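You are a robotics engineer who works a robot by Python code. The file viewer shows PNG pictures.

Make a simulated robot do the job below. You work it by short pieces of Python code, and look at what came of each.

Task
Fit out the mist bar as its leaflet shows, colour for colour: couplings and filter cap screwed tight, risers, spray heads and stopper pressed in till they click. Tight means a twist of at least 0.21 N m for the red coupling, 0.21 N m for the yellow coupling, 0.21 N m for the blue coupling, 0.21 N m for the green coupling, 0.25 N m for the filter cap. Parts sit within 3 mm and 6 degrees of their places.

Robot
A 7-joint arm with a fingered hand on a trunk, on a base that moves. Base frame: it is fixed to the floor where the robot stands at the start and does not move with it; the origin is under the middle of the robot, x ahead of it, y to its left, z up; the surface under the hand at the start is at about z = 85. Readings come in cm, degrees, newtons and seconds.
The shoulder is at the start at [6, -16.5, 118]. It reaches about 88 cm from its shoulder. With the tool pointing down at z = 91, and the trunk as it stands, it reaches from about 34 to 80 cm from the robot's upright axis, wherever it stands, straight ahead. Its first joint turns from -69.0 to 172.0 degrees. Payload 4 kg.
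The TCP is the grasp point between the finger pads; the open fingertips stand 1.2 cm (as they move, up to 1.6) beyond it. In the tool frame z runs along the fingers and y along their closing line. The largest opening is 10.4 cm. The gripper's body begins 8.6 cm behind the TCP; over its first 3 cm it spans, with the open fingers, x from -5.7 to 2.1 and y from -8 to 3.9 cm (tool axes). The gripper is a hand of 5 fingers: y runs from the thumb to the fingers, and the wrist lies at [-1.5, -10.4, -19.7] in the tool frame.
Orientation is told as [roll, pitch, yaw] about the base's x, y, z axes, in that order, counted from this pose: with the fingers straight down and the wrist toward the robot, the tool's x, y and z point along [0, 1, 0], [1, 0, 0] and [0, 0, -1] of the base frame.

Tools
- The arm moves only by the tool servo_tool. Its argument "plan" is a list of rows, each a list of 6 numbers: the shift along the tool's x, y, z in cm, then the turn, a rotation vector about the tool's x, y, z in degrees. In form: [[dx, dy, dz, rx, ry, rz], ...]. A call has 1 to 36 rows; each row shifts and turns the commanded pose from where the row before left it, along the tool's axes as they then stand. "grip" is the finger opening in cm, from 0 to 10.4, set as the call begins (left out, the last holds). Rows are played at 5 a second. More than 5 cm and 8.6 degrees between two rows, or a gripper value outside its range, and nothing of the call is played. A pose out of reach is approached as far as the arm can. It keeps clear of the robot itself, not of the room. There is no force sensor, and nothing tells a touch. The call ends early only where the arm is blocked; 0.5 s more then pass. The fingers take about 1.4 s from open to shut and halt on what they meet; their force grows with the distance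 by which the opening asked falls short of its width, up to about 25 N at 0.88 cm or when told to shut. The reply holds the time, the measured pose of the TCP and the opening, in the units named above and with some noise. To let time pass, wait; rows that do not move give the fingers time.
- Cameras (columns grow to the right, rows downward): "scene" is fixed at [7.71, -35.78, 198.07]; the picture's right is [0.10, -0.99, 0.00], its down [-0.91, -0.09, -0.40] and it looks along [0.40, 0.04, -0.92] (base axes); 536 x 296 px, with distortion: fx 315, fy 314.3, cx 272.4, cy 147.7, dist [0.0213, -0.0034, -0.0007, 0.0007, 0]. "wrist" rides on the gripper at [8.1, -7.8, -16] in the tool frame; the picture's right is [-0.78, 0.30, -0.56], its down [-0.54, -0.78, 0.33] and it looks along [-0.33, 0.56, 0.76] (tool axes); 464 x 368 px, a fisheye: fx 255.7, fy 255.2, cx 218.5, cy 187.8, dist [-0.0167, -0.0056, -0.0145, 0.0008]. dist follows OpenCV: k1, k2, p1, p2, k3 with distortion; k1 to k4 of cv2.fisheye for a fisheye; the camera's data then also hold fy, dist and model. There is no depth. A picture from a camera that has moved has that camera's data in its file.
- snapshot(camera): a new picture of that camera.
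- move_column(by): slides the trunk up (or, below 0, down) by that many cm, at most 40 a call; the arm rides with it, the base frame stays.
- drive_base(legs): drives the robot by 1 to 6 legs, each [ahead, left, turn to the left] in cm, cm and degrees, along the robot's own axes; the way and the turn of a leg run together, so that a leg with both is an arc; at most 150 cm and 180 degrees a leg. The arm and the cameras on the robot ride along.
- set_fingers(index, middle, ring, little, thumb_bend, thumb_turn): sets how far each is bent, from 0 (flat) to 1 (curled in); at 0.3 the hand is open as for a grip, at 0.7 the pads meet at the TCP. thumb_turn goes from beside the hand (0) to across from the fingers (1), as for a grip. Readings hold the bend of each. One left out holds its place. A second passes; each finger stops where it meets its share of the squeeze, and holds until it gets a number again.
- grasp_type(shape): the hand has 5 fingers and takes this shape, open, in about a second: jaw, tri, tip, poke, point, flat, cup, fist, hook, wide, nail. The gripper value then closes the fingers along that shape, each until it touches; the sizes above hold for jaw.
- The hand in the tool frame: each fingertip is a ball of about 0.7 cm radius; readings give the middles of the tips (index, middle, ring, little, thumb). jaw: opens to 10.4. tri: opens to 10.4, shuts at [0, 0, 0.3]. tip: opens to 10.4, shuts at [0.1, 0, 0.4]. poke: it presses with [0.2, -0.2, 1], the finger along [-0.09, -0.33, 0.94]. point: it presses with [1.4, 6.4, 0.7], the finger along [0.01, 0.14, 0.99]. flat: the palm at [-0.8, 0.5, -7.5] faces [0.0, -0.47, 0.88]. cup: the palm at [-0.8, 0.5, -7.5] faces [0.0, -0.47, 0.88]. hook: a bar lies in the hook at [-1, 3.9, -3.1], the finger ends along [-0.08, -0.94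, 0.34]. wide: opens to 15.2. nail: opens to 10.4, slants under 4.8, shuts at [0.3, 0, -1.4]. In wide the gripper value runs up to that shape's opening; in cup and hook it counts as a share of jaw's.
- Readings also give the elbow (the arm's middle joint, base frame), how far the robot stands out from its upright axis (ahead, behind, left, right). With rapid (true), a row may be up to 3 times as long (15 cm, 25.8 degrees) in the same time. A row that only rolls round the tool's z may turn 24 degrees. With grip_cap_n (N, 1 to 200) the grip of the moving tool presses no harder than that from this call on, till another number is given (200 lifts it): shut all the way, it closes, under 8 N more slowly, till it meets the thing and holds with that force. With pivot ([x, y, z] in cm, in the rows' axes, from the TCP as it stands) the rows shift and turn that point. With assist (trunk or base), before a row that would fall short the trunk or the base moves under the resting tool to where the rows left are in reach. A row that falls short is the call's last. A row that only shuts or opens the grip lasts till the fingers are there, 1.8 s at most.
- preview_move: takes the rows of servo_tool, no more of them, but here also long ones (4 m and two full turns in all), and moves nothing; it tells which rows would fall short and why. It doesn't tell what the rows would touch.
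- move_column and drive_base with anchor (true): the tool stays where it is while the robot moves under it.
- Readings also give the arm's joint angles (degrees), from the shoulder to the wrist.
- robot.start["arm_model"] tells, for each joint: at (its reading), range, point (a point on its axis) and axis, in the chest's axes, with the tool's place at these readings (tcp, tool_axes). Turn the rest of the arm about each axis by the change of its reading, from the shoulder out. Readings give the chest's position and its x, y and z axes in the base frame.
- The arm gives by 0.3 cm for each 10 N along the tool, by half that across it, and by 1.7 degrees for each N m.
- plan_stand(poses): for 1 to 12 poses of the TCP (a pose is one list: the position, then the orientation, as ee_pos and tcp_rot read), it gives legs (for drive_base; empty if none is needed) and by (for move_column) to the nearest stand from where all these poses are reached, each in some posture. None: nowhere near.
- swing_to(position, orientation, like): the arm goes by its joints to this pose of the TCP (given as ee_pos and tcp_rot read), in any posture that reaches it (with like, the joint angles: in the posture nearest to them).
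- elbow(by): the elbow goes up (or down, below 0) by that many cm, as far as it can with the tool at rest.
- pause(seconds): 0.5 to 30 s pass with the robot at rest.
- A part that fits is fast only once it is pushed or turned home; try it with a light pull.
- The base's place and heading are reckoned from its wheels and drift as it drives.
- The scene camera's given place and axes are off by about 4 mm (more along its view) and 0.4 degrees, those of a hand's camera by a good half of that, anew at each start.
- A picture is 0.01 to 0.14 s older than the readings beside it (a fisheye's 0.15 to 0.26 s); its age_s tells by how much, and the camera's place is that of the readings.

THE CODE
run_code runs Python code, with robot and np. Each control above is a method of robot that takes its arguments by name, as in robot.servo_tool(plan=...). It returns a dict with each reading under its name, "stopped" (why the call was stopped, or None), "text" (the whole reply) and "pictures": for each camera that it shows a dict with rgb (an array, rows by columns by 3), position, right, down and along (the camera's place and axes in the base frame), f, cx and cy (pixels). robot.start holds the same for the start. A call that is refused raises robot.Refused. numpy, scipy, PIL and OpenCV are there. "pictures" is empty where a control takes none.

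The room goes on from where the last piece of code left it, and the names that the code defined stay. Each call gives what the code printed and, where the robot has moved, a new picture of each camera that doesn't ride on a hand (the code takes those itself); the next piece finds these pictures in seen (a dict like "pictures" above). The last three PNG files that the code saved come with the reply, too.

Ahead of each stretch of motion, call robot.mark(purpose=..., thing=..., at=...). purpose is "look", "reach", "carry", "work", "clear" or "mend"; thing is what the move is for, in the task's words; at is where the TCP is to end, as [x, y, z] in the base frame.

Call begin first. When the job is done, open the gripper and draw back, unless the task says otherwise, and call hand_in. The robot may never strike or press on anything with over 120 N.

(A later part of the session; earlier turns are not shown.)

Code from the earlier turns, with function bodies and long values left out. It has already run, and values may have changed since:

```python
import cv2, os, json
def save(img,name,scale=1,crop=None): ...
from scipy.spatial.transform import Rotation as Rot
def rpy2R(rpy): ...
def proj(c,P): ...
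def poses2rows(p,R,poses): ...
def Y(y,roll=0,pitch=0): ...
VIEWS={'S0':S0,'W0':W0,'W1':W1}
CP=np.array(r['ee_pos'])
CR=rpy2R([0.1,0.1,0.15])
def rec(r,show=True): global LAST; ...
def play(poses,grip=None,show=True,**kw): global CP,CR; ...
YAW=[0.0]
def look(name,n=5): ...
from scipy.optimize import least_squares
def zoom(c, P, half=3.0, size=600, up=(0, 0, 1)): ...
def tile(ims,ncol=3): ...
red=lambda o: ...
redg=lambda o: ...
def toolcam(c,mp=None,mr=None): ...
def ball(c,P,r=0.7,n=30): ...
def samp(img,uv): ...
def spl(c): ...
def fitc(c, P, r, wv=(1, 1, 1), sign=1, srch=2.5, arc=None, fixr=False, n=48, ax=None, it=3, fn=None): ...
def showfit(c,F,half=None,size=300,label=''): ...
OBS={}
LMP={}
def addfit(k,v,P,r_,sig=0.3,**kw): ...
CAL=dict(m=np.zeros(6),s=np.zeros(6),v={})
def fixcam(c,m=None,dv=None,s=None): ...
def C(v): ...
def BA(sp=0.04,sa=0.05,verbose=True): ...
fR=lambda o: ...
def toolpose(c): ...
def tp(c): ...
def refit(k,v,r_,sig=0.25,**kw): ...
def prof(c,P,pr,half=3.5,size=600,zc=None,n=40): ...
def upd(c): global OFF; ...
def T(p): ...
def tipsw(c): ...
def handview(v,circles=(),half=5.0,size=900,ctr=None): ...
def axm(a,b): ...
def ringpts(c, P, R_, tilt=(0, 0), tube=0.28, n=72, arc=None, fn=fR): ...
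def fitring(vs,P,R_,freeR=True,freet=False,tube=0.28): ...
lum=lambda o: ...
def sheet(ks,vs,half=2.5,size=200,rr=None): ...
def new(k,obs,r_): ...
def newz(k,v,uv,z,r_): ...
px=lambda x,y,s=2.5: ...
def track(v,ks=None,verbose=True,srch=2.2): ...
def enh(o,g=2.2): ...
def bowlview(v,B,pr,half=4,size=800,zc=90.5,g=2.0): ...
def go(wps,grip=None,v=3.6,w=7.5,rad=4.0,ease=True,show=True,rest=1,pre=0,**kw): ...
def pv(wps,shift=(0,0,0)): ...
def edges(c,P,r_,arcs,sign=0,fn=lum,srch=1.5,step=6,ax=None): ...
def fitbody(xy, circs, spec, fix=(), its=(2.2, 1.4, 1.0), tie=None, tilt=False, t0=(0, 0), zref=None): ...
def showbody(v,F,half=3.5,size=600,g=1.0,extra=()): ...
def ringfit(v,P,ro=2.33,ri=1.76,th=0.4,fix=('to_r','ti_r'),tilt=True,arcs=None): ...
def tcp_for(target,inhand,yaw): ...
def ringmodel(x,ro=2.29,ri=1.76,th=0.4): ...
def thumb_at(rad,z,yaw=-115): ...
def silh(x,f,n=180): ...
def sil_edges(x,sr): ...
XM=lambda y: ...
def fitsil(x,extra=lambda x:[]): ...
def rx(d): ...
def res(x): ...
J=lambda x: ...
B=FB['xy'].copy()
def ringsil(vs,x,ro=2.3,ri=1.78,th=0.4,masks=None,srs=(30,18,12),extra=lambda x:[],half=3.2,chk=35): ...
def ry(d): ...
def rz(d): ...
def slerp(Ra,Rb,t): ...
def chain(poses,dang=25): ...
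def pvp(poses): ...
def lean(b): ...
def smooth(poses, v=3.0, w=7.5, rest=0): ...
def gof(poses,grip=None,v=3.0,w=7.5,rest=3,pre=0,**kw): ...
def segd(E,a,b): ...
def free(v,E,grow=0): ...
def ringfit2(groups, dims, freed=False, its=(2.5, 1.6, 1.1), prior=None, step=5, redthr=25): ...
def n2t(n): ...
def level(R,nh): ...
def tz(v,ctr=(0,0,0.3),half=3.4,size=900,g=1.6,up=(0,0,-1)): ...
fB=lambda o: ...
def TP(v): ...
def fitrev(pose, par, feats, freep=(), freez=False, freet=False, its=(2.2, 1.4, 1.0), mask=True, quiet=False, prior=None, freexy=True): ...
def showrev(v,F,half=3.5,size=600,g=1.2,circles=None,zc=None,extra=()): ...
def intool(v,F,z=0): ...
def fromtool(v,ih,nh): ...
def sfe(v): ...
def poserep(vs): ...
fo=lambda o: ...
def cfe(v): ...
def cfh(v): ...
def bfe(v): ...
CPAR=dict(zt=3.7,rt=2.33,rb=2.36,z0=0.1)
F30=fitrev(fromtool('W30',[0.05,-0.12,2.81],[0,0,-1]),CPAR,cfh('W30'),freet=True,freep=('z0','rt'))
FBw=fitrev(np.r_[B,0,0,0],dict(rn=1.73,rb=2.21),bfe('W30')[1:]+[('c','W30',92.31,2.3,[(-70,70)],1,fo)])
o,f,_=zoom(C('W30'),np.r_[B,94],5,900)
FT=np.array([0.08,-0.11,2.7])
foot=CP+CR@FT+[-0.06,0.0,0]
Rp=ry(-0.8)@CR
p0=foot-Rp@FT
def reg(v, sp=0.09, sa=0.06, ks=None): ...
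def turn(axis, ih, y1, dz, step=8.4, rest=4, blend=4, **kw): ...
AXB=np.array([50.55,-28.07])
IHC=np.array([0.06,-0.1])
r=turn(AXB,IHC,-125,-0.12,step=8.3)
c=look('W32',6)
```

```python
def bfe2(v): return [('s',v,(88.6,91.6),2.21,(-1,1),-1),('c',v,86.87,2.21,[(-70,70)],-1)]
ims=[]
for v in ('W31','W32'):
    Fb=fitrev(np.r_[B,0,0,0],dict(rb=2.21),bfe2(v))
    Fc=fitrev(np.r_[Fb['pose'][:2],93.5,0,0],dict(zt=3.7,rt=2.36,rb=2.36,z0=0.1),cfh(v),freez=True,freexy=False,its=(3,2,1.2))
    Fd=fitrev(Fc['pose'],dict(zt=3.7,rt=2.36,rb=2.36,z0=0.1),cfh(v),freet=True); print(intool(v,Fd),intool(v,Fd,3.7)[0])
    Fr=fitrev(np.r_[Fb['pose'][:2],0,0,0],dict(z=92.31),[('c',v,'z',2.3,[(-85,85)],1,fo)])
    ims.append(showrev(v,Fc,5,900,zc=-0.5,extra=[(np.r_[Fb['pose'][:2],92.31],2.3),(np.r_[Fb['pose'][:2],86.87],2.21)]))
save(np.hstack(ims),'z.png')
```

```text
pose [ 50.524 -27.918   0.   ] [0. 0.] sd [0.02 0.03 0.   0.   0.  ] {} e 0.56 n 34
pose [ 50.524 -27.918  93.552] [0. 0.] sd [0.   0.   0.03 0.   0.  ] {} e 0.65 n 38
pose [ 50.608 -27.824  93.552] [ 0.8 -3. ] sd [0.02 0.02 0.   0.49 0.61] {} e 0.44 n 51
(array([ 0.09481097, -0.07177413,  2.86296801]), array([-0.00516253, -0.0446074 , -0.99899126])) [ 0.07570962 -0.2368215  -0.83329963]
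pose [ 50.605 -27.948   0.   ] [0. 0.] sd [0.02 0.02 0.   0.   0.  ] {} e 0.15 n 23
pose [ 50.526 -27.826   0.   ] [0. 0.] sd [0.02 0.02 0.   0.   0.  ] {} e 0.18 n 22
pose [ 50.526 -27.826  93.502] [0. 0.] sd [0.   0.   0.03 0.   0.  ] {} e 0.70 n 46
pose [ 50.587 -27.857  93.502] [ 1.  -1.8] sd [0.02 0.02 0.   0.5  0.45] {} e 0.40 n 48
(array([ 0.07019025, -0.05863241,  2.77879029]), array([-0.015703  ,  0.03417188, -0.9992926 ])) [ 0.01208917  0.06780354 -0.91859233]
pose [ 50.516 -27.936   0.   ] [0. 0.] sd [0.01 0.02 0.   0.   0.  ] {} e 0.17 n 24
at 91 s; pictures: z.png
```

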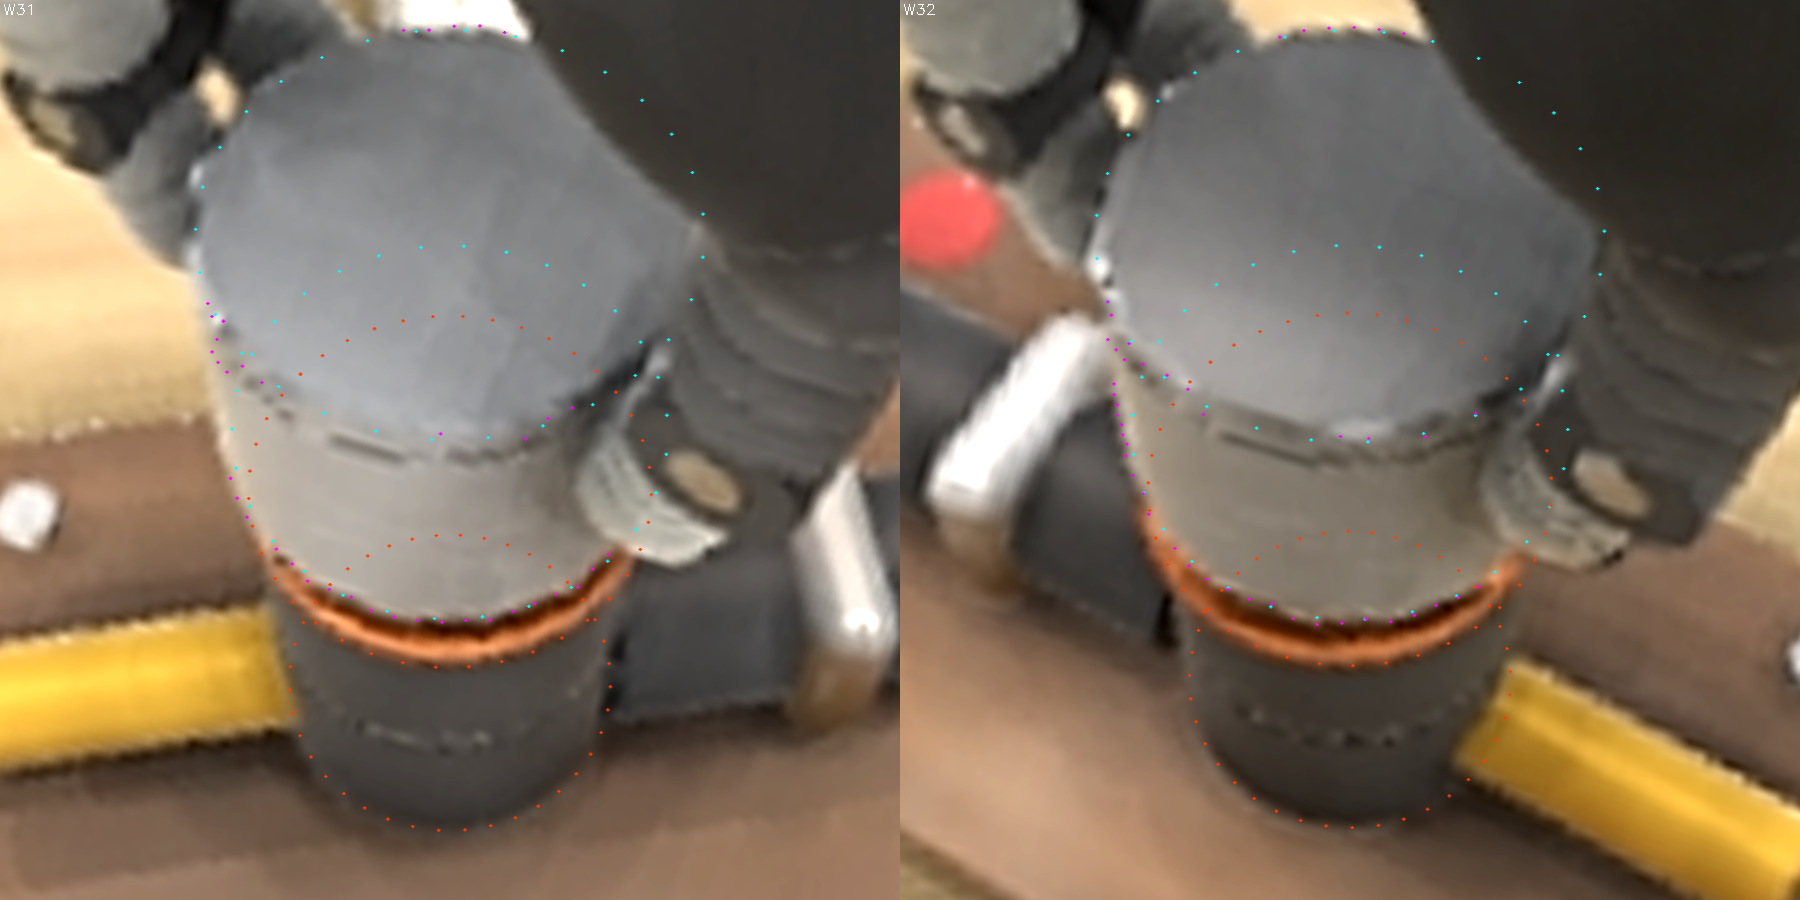

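```python
AXB=np.array([50.53,-28.1])
r=turn(AXB,IHC,-295,-0.12,step=8.3); print(r['fingertips'],r['joint angles'],r['elbow'])
c=look('W33',6); print(tp(c)); track('W33',srch=3); reg('W33'); poserep(['W33'])
def capfit(v,z=93.4):
    Fb=fitrev(np.r_[B,0,0,0],dict(rb=2.21),bfe2(v),quiet=True)
    Fc=fitrev(np.r_[Fb['pose'][:2],z,0,0],dict(zt=3.7,rt=2.36,rb=2.36,z0=0.1),cfh(v),freez=True,freexy=False,its=(4,2.5,1.5,1.2))
    Fd=fitrev(Fc['pose'],dict(zt=3.7,rt=2.36,rb=2.36,z0=0.1),cfh(v),freet=True); print(np.round(intool(v,Fd),3),np.round(intool(v,Fd,3.7)[0],2))
    return showrev(v,Fc,5,900,zc=-0.5,extra=[(np.r_[Fb['pose'][:2],92.31],2.3),(np.r_[Fb['pose'][:2],86.87],2.21)])
save(np.hstack([capfit('W33'),tz('W33',(0,0,2),4.5,900,1.2)[0]]),'z.png')
```

```text
t 96.2 pos [50.62, -27.81, 96.12] rot [0.1, -0.1, 65.2] w 3.84 stopped None | meas-cmd [-0.01  0.22  0.19] [0.13 0.05 0.2 ]
[[0.95, 2.62, 0.49], [-0.86, 2.61, 0.33], [-2.56, -0.54, -6.65], [-3.65, -0.57, -6.94], [0.05, -2.94, 0.33]] [109.2, 85.8, -114.1, 103.4, -59.4, 61.8, 123.2] [16.69, -45.52, 118.97]
tool by camera [ 50.71 -27.76  96.09] [ 0.16 -0.28 65.22] | minus cmd [0.08 0.27 0.15] [0.32 0.03 0.22]
W33 w1(0.6) hB(0.5) sc2(0.9) hR(0.5) dR(1.0)
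W33 true-cmd [0.07 0.18 0.17] [0.3  0.02 0.2 ] | read-cmd [-0.01  0.22  0.19]
pose [ 50.573 -27.685  93.255] [0. 0.] sd [0.   0.   0.04 0.   0.  ] {} e 1.07 n 51
pose [ 50.548 -27.838  93.255] [-2.5 -0.4] sd [0.02 0.02 0.   0.42 0.36] {} e 0.33 n 53
[[ 0.135 -0.059  2.842]
 [ 0.026  0.041 -0.999]] [ 0.23  0.09 -0.85]
at 96 s; pictures: scene, z.png
```

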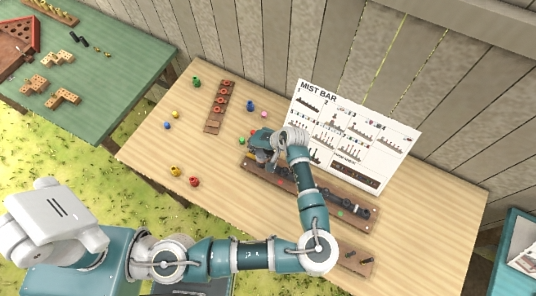

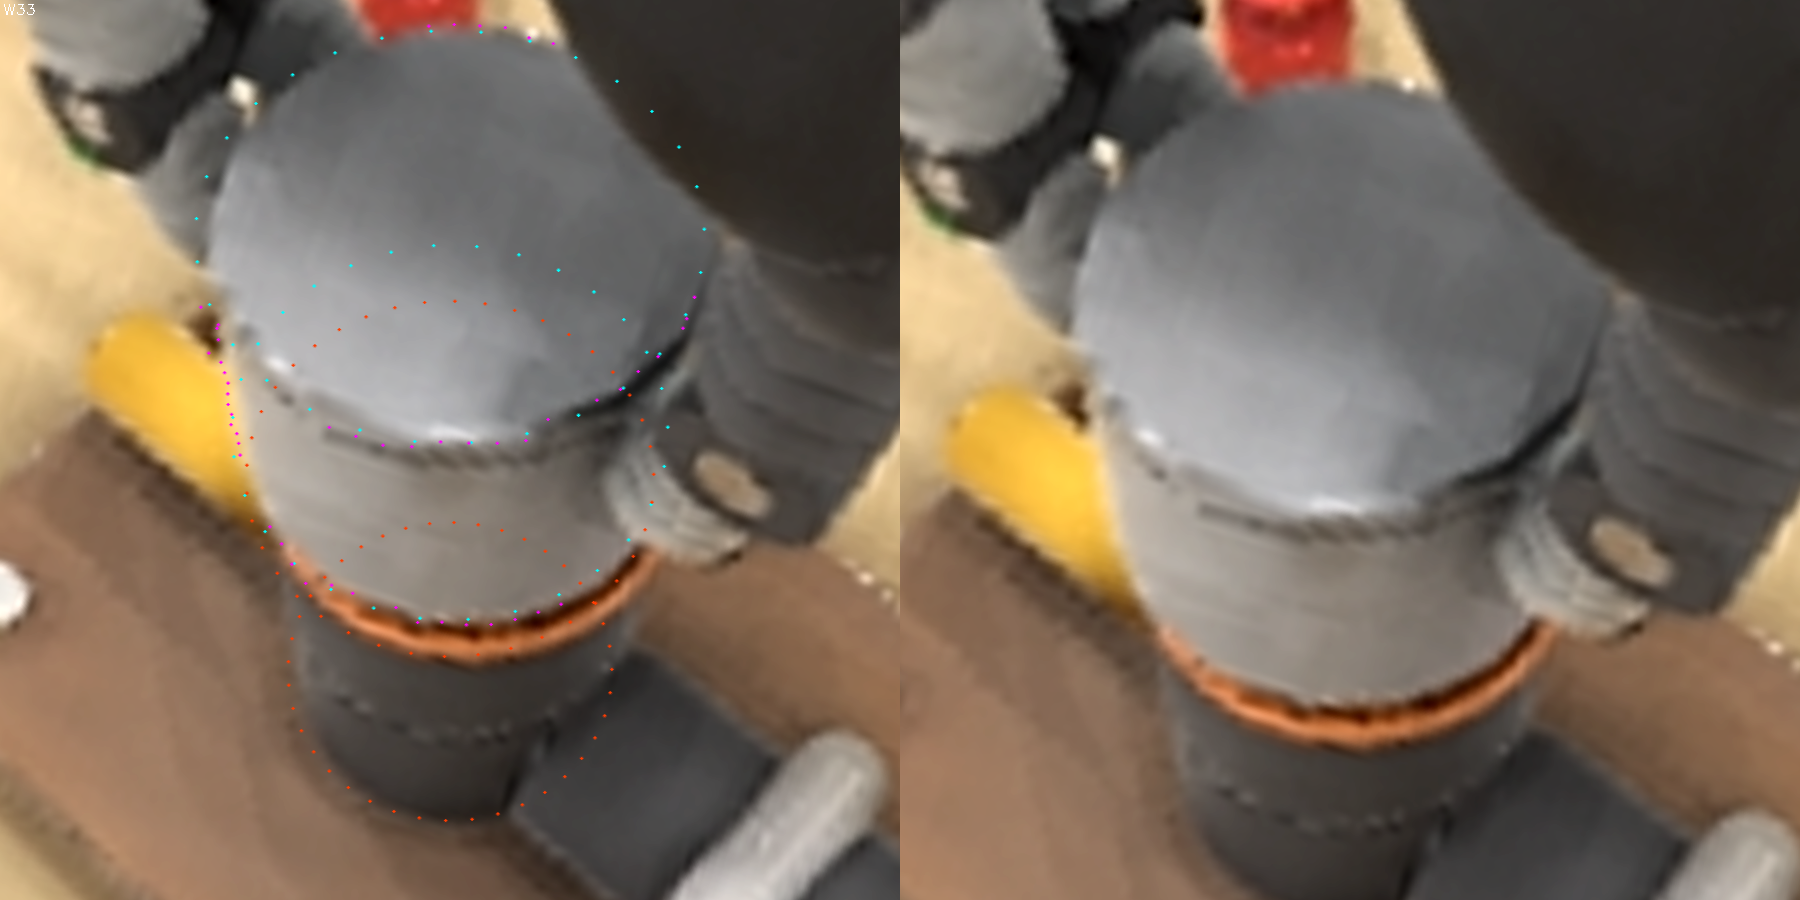

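```python
for y in (-325,-335,-345): print(y,pvp([(CP,Y(-310)),(CP,Y(y))])[:80])
def rewind(y1,grip,step=20,pre=1,rest=0):
    y0=YAW[0]; n=int(np.ceil(abs(y1-y0)/step+0.9)); wt=np.ones(n)
    if n>3: wt[0]=0.5; wt[-1]=0.5
    u=np.cumsum(wt)/wt.sum(); ps=[(CP.copy(),CR.copy())]*pre+[(CP.copy(),rz((y1-y0)*t)@CR) for t in u]; ps+=[ps[-1]]*rest
    t=robot.preview_move(plan=poses2rows(CP,CR,ps))['text']
    if not t.startswith('every row is in reach'): raise RuntimeError(t)
    r=play(ps,grip); YAW[0]=y1; return r
r=turn(AXB,IHC,-330,-0.03,rest=0); print(r['joint angles'])
r=rewind(15,6.4,rest=3); print(r['joint angles'],r['elbow'],r['fingertips'])
c=look('W34',6); print(tp(c)); track('W34',srch=3); reg('W34'); poserep(['W34'])
save(np.hstack([capfit('W34',93.2),tz('W34',(0,0,2),4.5,900,1.2)[0]]),'z.png')
```

```text
-325 every row is in reach
-335 every row is in reach
-345 every row is in reach
t 97.9 pos [50.71, -27.83, 96.21] rot [-0.1, 0.0, 30.2] w 3.81 stopped None | meas-cmd [0.06 0.27 0.31] [-0.09 -0.05  0.2 ]
[108.5, 93.1, -111.0, 117.4, -88.0, 51.4, 172.8]
t 103.6 pos [50.59, -27.94, 95.82] rot [-0.1, 0.1, 15.0] w 6.34 stopped None | meas-cmd [-0.06  0.16 -0.08] [-0.12  0.07  0.  ]
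[116.1, 93.9, -118.8, 122.6, -103.8, 53.1, -162.0] [12.08, -45.03, 116.46] [[0.92, 3.98, 0.39], [-0.89, 3.9, 0.43], [-2.53, -0.66, -5.55], [-3.6, -0.8, -6.14], [0.03, -4.06, 0.31]]
tool by camera [ 50.85 -27.82  95.74] [-0.02  0.15 15.09] | minus cmd [ 0.21  0.28 -0.16] [-0.06  0.13  0.09]
W34 w1(0.5) w2(0.4) w3(0.5) w4(0.7) sc1(0.8) sc2(1.0) hG(0.7) hR(0.8) stp(1.1) cBh(0.3) dR(1.5)
W34 true-cmd [ 0.21  0.18 -0.14] [-0.09  0.14  0.11] | read-cmd [-0.06  0.16 -0.08]
pose [ 50.489 -27.924  93.355] [0. 0.] sd [0.   0.   0.02 0.   0.  ] {} e 0.61 n 63
pose [ 50.533 -27.804  93.355] [ 1.  -0.2] sd [0.02 0.02 0.   0.42 0.37] {} e 0.38 n 75
[[ 0.203 -0.279  2.408]
 [-0.017 -0.011 -1.   ]] [ 0.14 -0.32 -1.29]
at 104 s; pictures: scene, z.png
```

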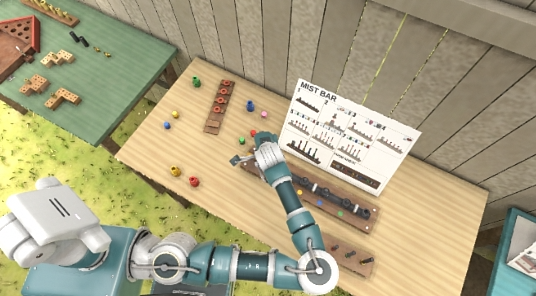

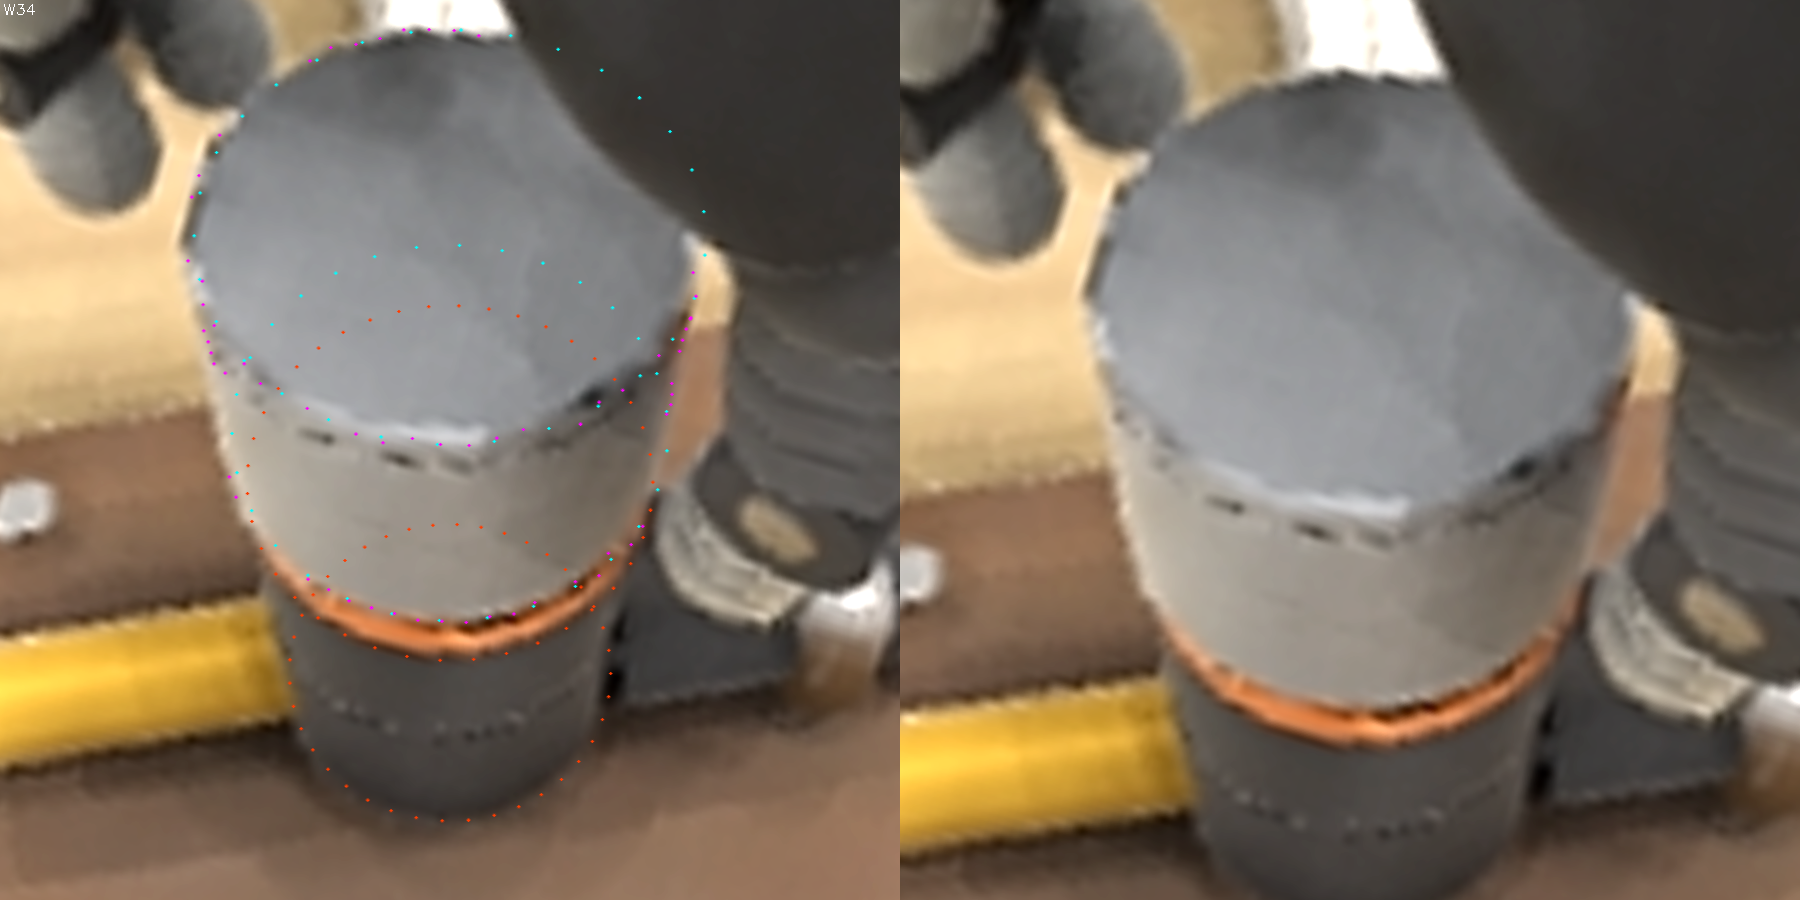

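```python
def yawdef(r=None):
    r=r or LAST; return np.degrees(Rot.from_matrix(rpy2R(r['tcp_rot'])@CR.T).as_rotvec())[2]
r=play([(CP,CR)],grip=0,grip_cap_n=13); print(r['fingertips'])
for y1 in (-100,-215,-328):
    r=turn(AXB,IHC,y1,-0.09,rest=0); print(y1,'yaw gives %.2f'%yawdef(),r['fingertips'][0],r['fingertips'][1],r['fingertips'][4])
    if yawdef()>0.62: break
c=look('W35',6); print(tp(c)); track('W35',srch=3); reg('W35'); poserep(['W35'])
save(np.hstack([capfit('W35',93.1),tz('W35',(0,0,2),4.5,900,1.2)[0]]),'z.png')
```

```text
t 105.1 pos [50.63, -27.93, 95.82] rot [-0.1, 0.2, 15.0] w 4.22 stopped None | meas-cmd [-0.02  0.17 -0.08] [-0.15  0.17  0.  ]
[[0.82, 2.48, 0.37], [-0.85, 2.38, 0.37], [-2.53, -0.66, -5.55], [-3.6, -0.8, -6.14], [0.0, -3.37, 0.28]]
t 108.5 pos [50.43, -28.11, 95.74] rot [0.1, -0.1, -99.9] w 3.79 stopped None | meas-cmd [-0.02  0.08 -0.07] [-0.12 -0.08  0.1 ]
-100 yaw gives 0.10 [0.92, 2.4, 0.45] [-0.85, 2.38, 0.37] [-0.16, -3.1, 0.24]
t 111.9 pos [50.44, -27.75, 95.66] rot [0.7, -0.4, 145.2] w 3.80 stopped None | meas-cmd [-0.04  0.24 -0.06] [-0.35  0.73  0.2 ]
-215 yaw gives 0.20 [0.87, 2.53, 0.42] [-0.85, 2.38, 0.37] [0.09, -3.05, 0.26]
t 115.2 pos [50.58, -27.63, 95.54] rot [0.5, 0.1, 32.1] w 3.80 stopped None | meas-cmd [-0.07  0.47 -0.09] [0.37 0.35 0.1 ]
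-328 yaw gives 0.10 [0.91, 2.36, 0.43] [-0.85, 2.38, 0.37] [-0.06, -3.08, 0.37]
tool by camera [ 50.79 -27.67  95.4 ] [5.300e-01 2.000e-02 3.197e+01] | minus cmd [ 0.15  0.43 -0.23] [ 0.44  0.3  -0.03]
W35 sc1(1.4) hG(4.1)
W35 true-cmd [ 0.02  0.56 -0.27] [ 0.46  0.32 -0.  ] | read-cmd [-0.07  0.47 -0.09]
pose [ 50.292 -27.731  92.776] [0. 0.] sd [0.   0.   0.04 0.   0.  ] {} e 0.84 n 42
pose [ 50.311 -27.546  92.776] [1.4 0.3] sd [0.03 0.02 0.   0.51 0.47] {} e 0.52 n 45
[[ 0.153 -0.302  2.584]
 [-0.014 -0.01  -1.   ]] [ 0.1  -0.34 -1.12]
at 115 s; pictures: scene, z.png
```

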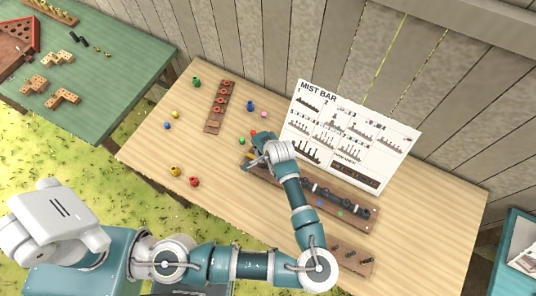

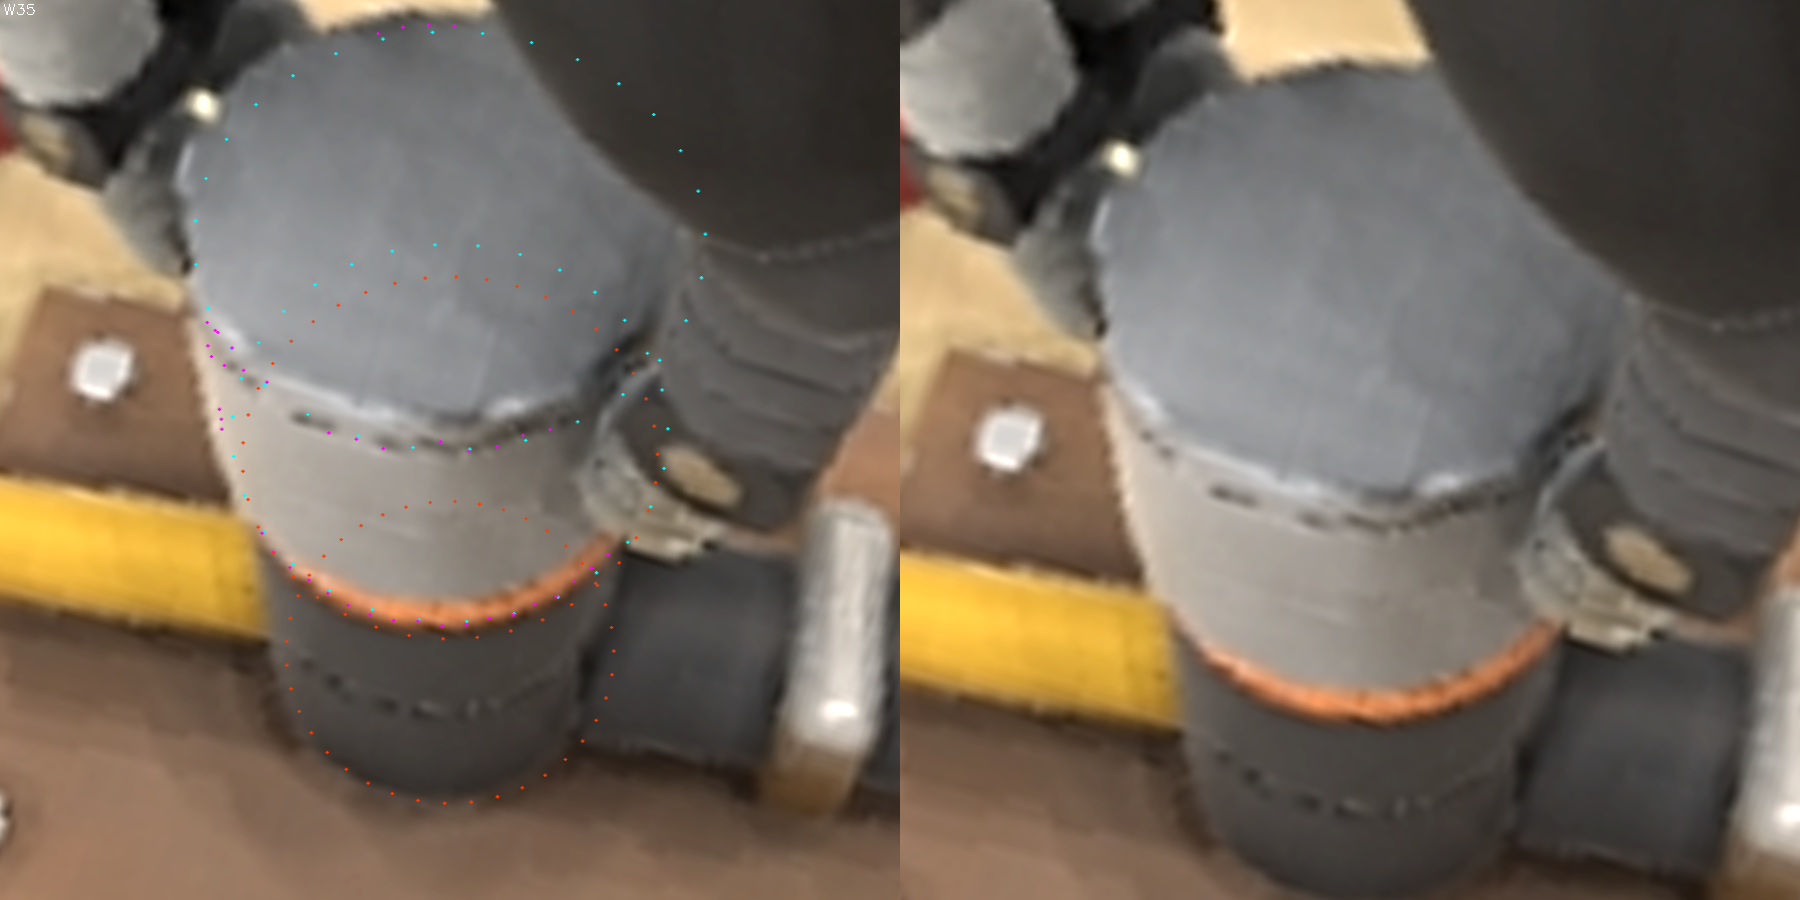

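```python
def rewind(y1,grip,step=20,pre=1,rest=0,shift=(0,0,0)):
    y0=YAW[0]; n=int(np.ceil(abs(y1-y0)/step+0.9)); wt=np.ones(n)
    if n>3: wt[0]=0.5; wt[-1]=0.5
    u=np.cumsum(wt)/wt.sum(); p1=CP+np.array(shift,float)
    ps=[(CP.copy(),CR.copy())]*(pre-1)+[(p1,CR.copy())]+[(p1,rz((y1-y0)*t)@CR) for t in u]; ps+=[ps[-1]]*rest
    t=robot.preview_move(plan=poses2rows(CP,CR,ps))['text']
    if not t.startswith('every row is in reach'): raise RuntimeError(t)
    r=play(ps,grip); YAW[0]=y1; return r
tgt=np.r_[AXB+[-0.08,0.04],CP[2]+0.05]
r=rewind(15,6.4,rest=3,shift=tgt-CP); print(r['joint angles'])
c=look('W36',6); print(tp(c)); track('W36',srch=3); reg('W36'); poserep(['W36'])
save(np.hstack([capfit('W36',93.0),tz('W36',(0,0,2),4.5,900,1.2)[0]]),'z.png')
```

```text
t 119.8 pos [50.63, -27.87, 95.56] rot [0.0, 0.1, 15.2] w 6.47 stopped None | meas-cmd [ 0.18  0.19 -0.12] [-0.03  0.1   0.2 ]
[113.1, 94.2, -116.7, 122.9, -104.3, 52.3, -161.9]
tool by camera [ 50.58 -27.88  95.4 ] [ 0.07  0.07 15.28] | minus cmd [ 0.13  0.18 -0.28] [0.05 0.09 0.28]
W36 w1(0.2) w2(0.2) w3(0.3) w4(0.2) sc1(0.2) sc2(0.4) hG(0.5) hR(0.6) stp(0.3) cBh(0.1) dR(0.7)
W36 true-cmd [ 0.18  0.15 -0.28] [0.03 0.11 0.29] | read-cmd [ 0.18  0.19 -0.12]
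pose [ 50.508 -27.926  93.046] [0. 0.] sd [0.   0.   0.03 0.   0.  ] {} e 0.75 n 48
pose [ 50.367 -27.782  93.046] [-0.1  1.7] sd [0.02 0.02 0.   0.44 0.43] {} e 0.50 n 66
[[ 0.191 -0.212  2.36 ]
 [-0.006  0.027 -1.   ]] [ 0.17 -0.11 -1.34]
at 120 s; pictures: scene, z.png
```

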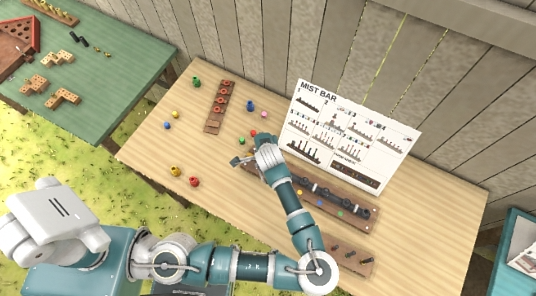

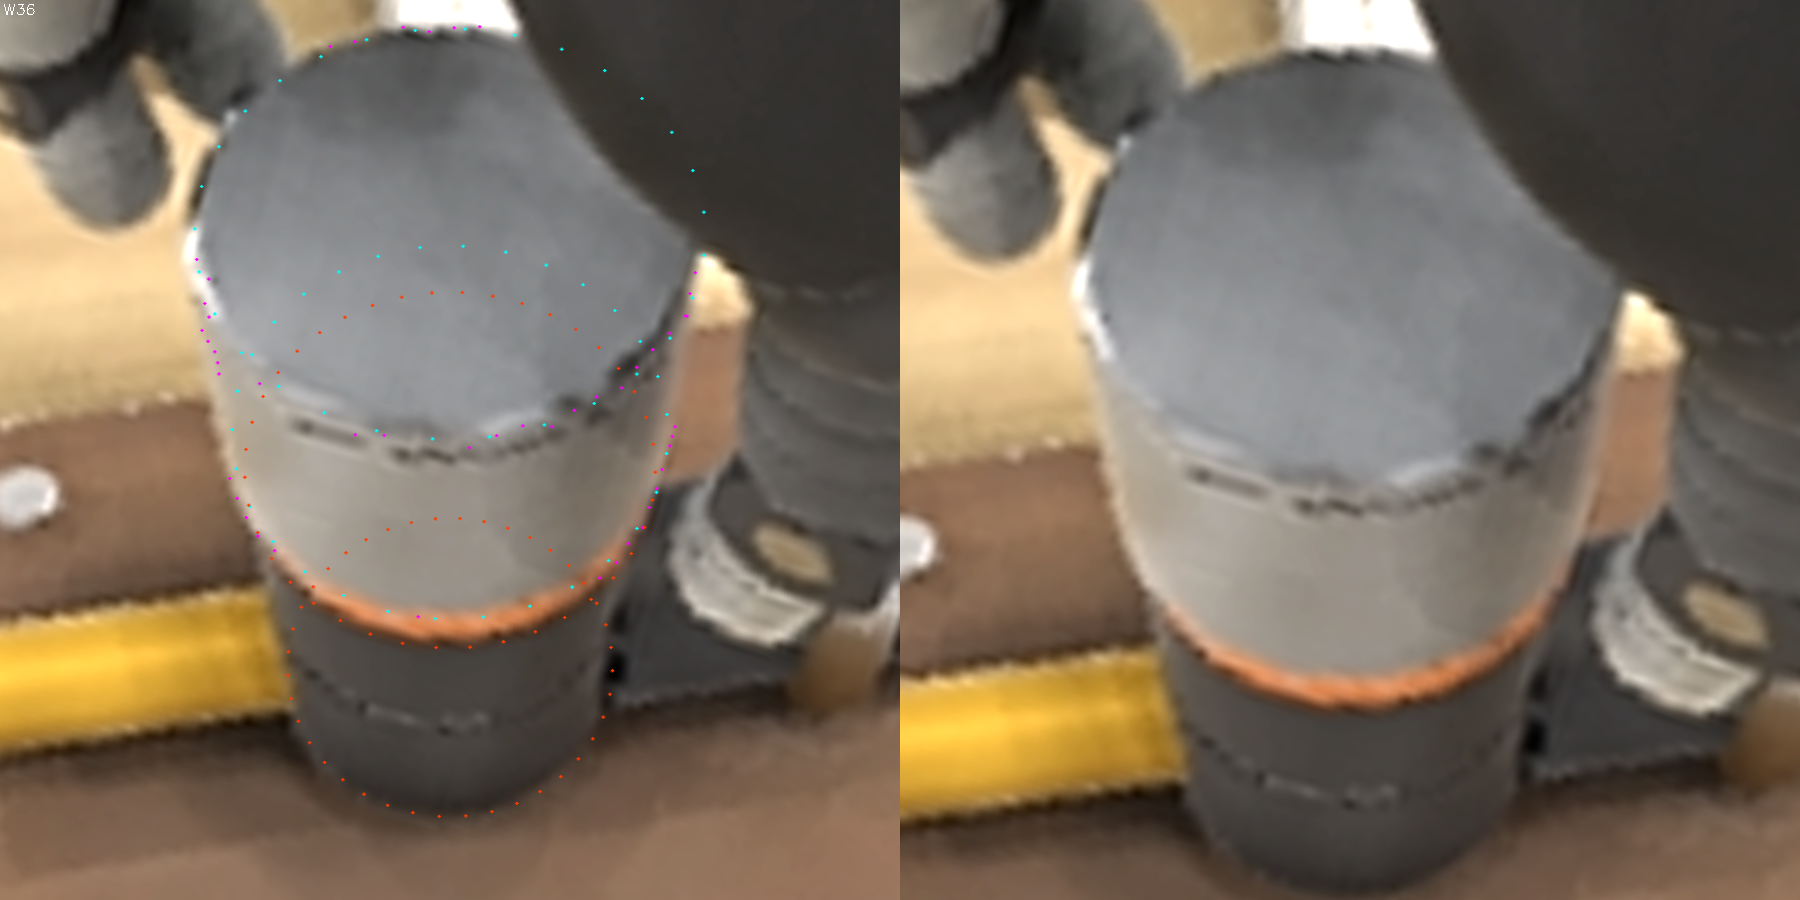

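```python
r=play([(CP,CR)],grip=0,grip_cap_n=13); print(r['fingertips'])
IHC=np.array([0.1,-0.17]); AXB=np.array([50.5,-28.08])
for y1 in (-100,-215,-328):
    r=turn(AXB,IHC,y1,-0.09,rest=0); print(y1,'yaw gives %.2f'%yawdef(),r['fingertips'][0],r['fingertips'][1],r['fingertips'][4])
    if yawdef()>0.55: break
r=rec(robot.pause(seconds=0.5))
c=look('W37',6); print(tp(c)); track('W37',srch=3); reg('W37'); poserep(['W37'])
save(np.hstack([capfit('W37',92.8),tz('W37',(0,0,2),4.5,900,1.2)[0]]),'z.png')
```

```text
t 121.7 pos [50.61, -27.92, 95.54] rot [0.1, 0.2, 15.1] w 3.99 stopped None | meas-cmd [ 0.16  0.14 -0.14] [0.04 0.22 0.1 ]
[[0.9, 2.54, 0.32], [-0.83, 2.52, 0.44], [-2.49, -0.71, -6.07], [-3.57, -0.66, -6.74], [-0.03, -2.94, 0.3]]
t 125.1 pos [50.47, -27.9, 95.35] rot [0.2, -0.1, -99.7] w 3.96 stopped None | meas-cmd [ 0.1   0.33 -0.24] [-0.13 -0.18  0.3 ]
-100 yaw gives 0.30 [0.92, 2.57, 0.42] [-1.06, 2.47, 0.32] [-0.14, -2.99, 0.31]
t 128.3 pos [50.48, -27.81, 95.29] rot [0.2, -0.2, 145.2] w 3.95 stopped None | meas-cmd [ 0.06  0.09 -0.21] [-0.05  0.28  0.2 ]
-215 yaw gives 0.20 [0.9, 2.56, 0.39] [-1.01, 2.6, 0.38] [0.07, -2.9, 0.27]
t 131.7 pos [50.68, -27.79, 95.11] rot [0.5, -0.2, 31.8] w 3.95 stopped None | meas-cmd [-0.02  0.28 -0.3 ] [ 0.53  0.09 -0.2 ]
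-328 yaw gives -0.20 [0.97, 2.52, 0.37] [-0.96, 2.44, 0.48] [-0.12, -3.05, 0.27]
t 132.2 pos [50.68, -27.79, 95.11] rot [0.5, -0.2, 31.8] w 3.95 stopped None | meas-cmd [-0.02  0.28 -0.3 ] [ 0.53  0.09 -0.2 ]
tool by camera [ 50.77 -27.87  95.07] [ 0.46 -0.18 31.77] | minus cmd [ 0.07  0.21 -0.34] [ 0.48  0.09 -0.23]
W37 w1(0.1) w2(0.2) w3(0.2) hY(0.5) sc2(0.2) hG(0.5) hR(0.0) cBh(0.6) dR(0.3)
W37 true-cmd [ 0.06  0.2  -0.33] [ 0.49  0.09 -0.26] | read-cmd [-0.02  0.28 -0.3 ]
pose [ 50.542 -27.87   92.599] [0. 0.] sd [0.   0.   0.02 0.   0.  ] {} e 0.53 n 46
pose [ 50.549 -27.873  92.599] [-2.7  0.5] sd [0.02 0.02 0.   0.49 0.42] {} e 0.54 n 53
[[ 0.091 -0.186  2.484]
 [ 0.043  0.035 -0.998]] [ 0.25 -0.06 -1.21]
at 132 s; pictures: scene, z.png
```

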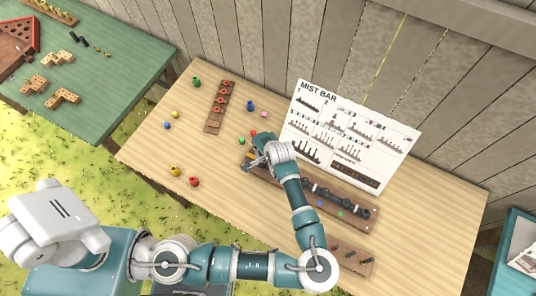

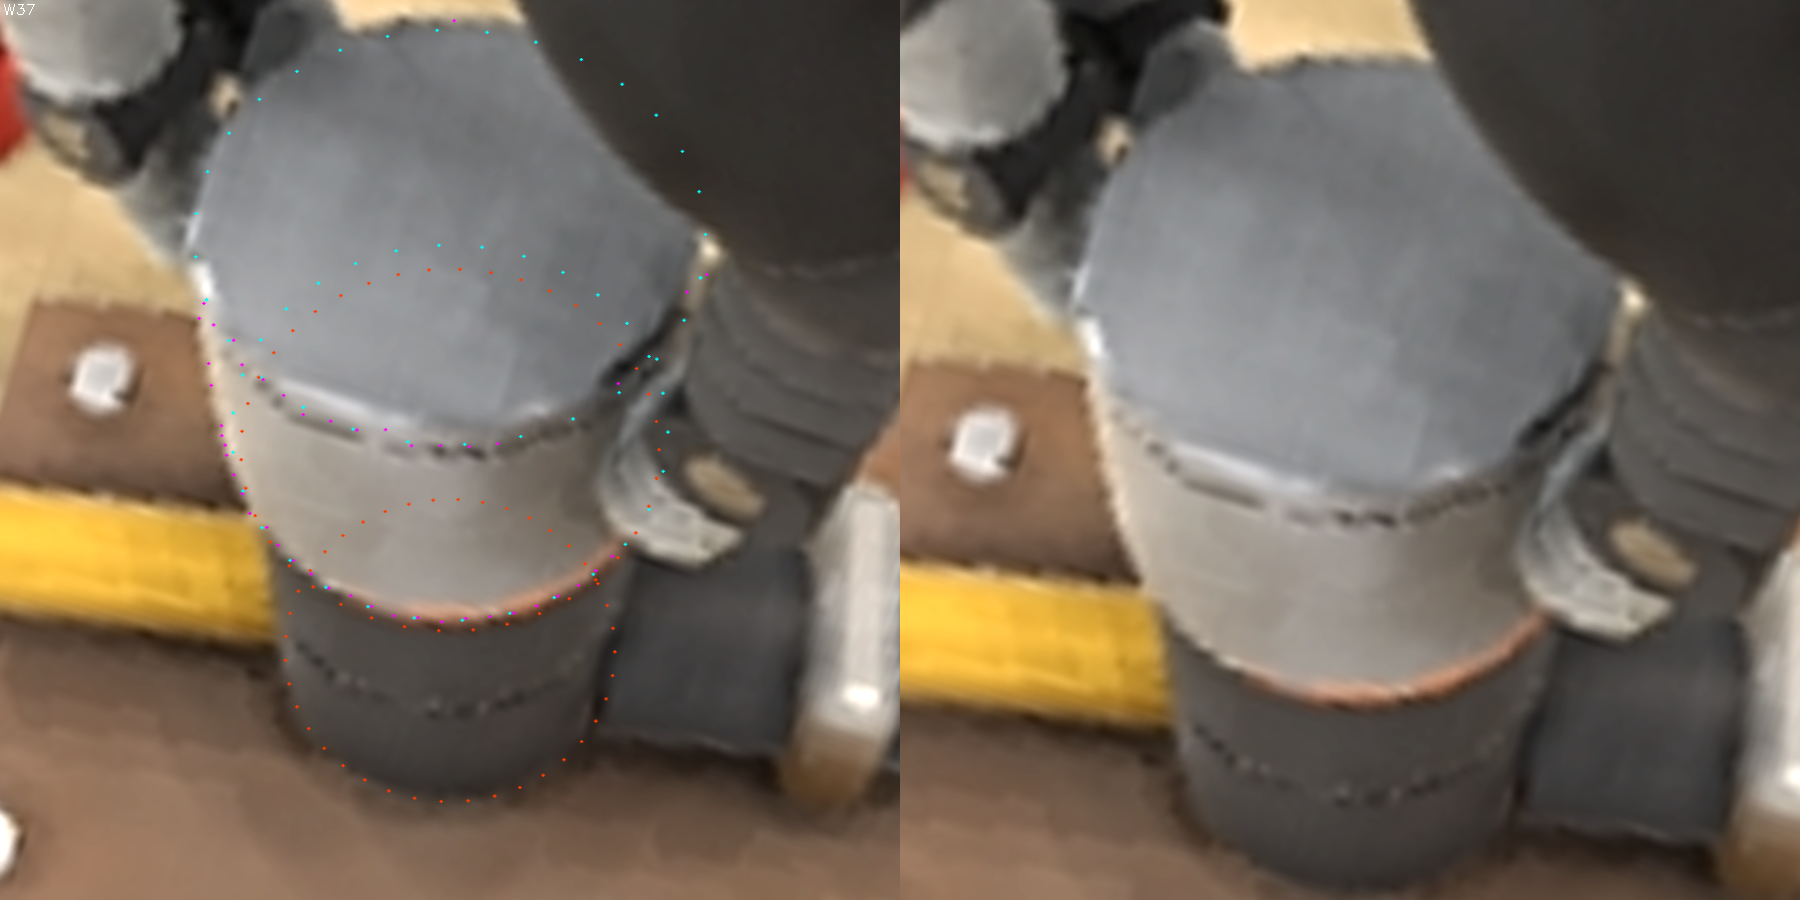

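```python
tgt=np.r_[AXB+[-0.1,0.1],CP[2]+0.05]
r=rewind(15,6.4,rest=0,shift=tgt-CP)
r=play([(CP,CR)],grip=0,grip_cap_n=13); print(r['fingertips'])
c=look('W38',4); track('W38',srch=3); reg('W38'); poserep(['W38'])
IHC=np.array([0.03,-0.12]); AXB=np.array([50.47,-28.08])
r=turn(AXB,IHC,-60,-0.06,rest=3); print('yaw gives %.2f'%yawdef(),r['fingertips'][0],r['fingertips'][1],r['fingertips'][4])
c=look('W39',4); track('W39',srch=3); reg('W39'); poserep(['W39'])
save(np.hstack([tz('W38',(0,0,1),4,900,1.2)[0],tz('W39',(0,0,1),4,900,1.2)[0]]),'z.png')
```

```text
t 136.5 pos [50.55, -27.8, 95.08] rot [-0.2, 0.2, 15.2] w 6.42 stopped None | meas-cmd [ 0.15  0.18 -0.38] [-0.25  0.14  0.2 ]
t 138.2 pos [50.52, -27.83, 95.04] rot [0.0, 0.2, 14.9] w 4.09 stopped None | meas-cmd [ 0.12  0.15 -0.42] [-0.05  0.19 -0.1 ]
[[0.92, 2.75, 0.4], [-0.87, 2.56, 0.43], [-2.5, -0.71, -6.01], [-3.55, -0.76, -6.64], [0.0, -2.92, 0.27]]
W38 w1(0.6) w2(0.4) w3(0.7) w4(0.6) sc1(1.0) sc2(0.9) hG(0.5) hR(1.1) stp(1.3) cBh(1.3) dR(1.6)
W38 true-cmd [ 0.25  0.05 -0.41] [ 0.12  0.2  -0.06] | read-cmd [ 0.12  0.15 -0.42]
t 141.1 pos [50.56, -27.97, 95.05] rot [0.2, -0.2, -60.1] w 3.80 stopped None | meas-cmd [ 0.06  0.23 -0.35] [-0.07 -0.27 -0.1 ]
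yaw gives -0.10 [0.95, 2.51, 0.38] [-0.87, 2.56, 0.43] [-0.11, -2.9, 0.27]
W39 sc1(1.5) sc2(1.7) hG(1.1) hR(1.3) stp(1.2) cBh(1.2)
W39 true-cmd [ 0.11  0.22 -0.34] [-0.03 -0.12 -0.04] | read-cmd [ 0.06  0.23 -0.35]
at 141 s; pictures: scene, z.png
```

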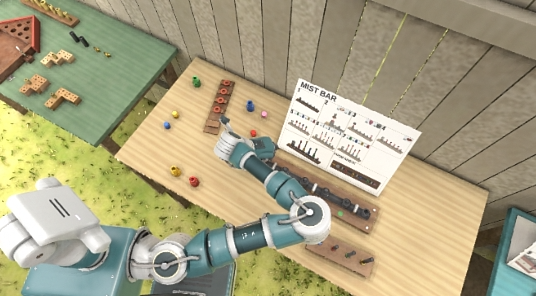

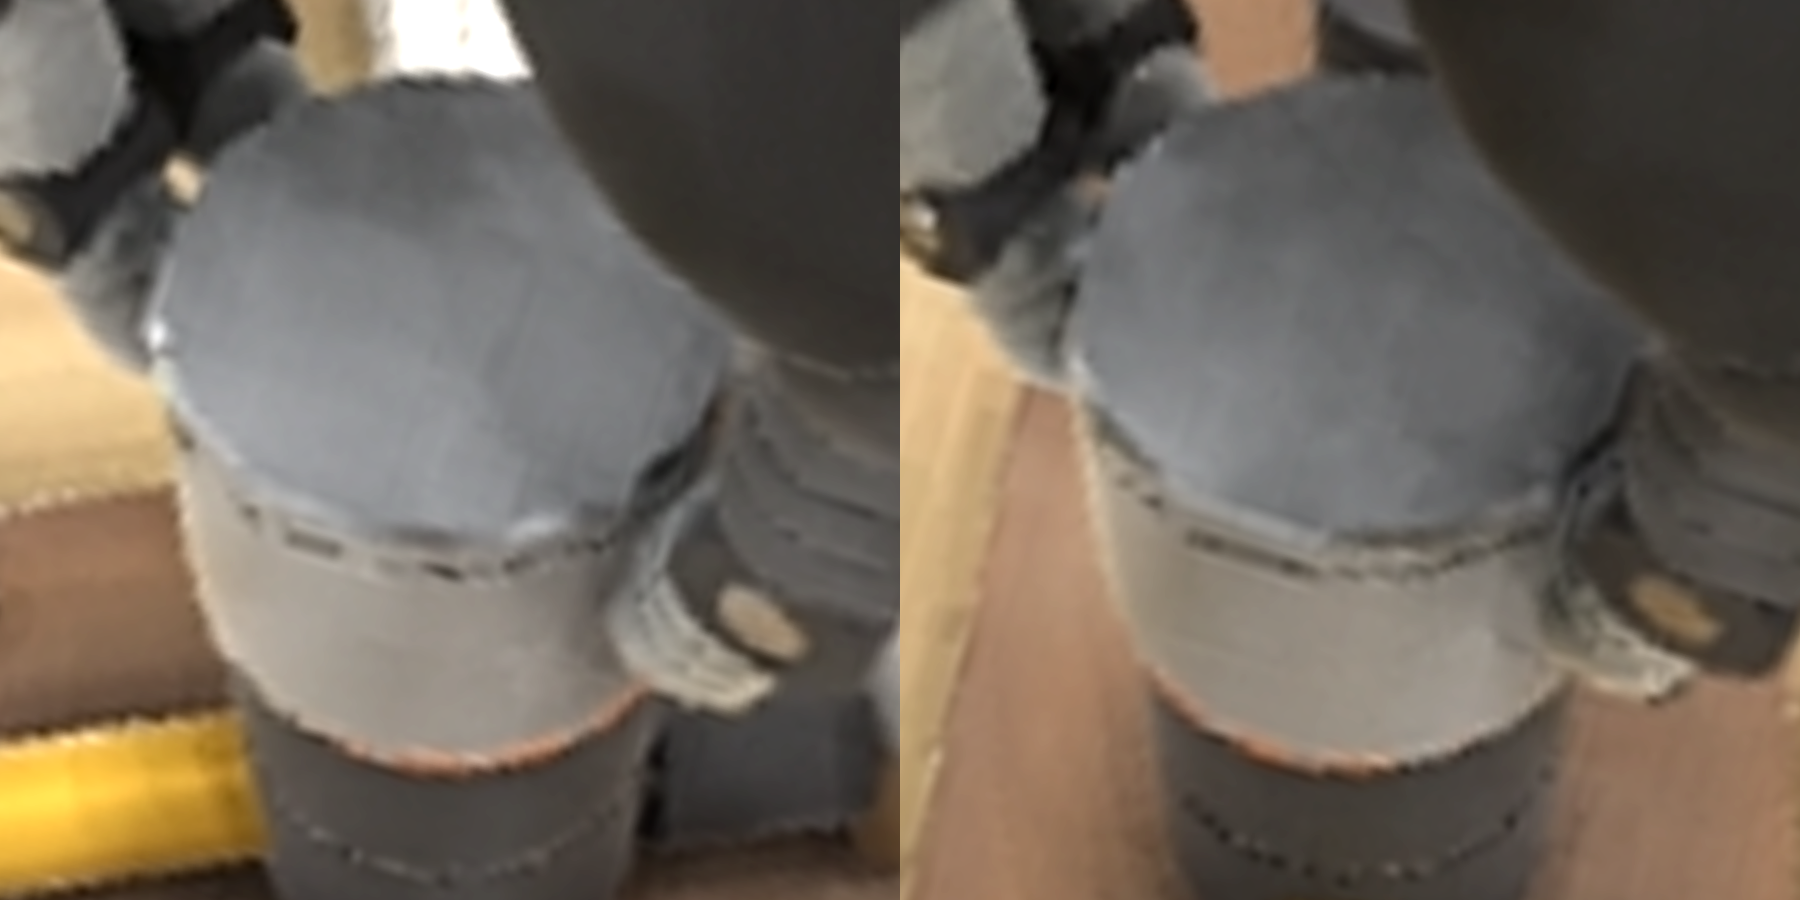

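```python
def tplane(v,z,half=3.0,size=600,ctr=(0,0)):
    tc=fixcam(toolcam(VIEWS[v])); g=(np.arange(size)+.5-size/2)/(size/2)*half
    G=np.stack([np.broadcast_to(ctr[0]-g[None,:],(size,size)),np.broadcast_to(ctr[1]-g[:,None],(size,size)),np.full((size,size),z)],-1)
    uv=proj(tc,G).astype(np.float32); return cv2.remap(tc['rgb'],uv[...,0],uv[...,1],cv2.INTER_CUBIC)
def hp(o,s=14,k=3.0):
    a=o.astype(float).mean(-1); a=128+k*(cv2.GaussianBlur(a,(0,0),3)-cv2.GaussianBlur(a,(0,0),s)); return np.repeat(np.clip(a,0,255).astype(np.uint8)[...,None],3,-1)
vs=['W36','W37','W38','W39']; ims=[tplane(v,-1.3,3.0,490,(0.1,-0.15)) for v in vs]
save(np.vstack([np.hstack([enh(i,1.4) for i in ims]),np.hstack([hp(i,16,5) for i in ims])]),'z.png')
```

```text
at 141 s; pictures: z.png
```

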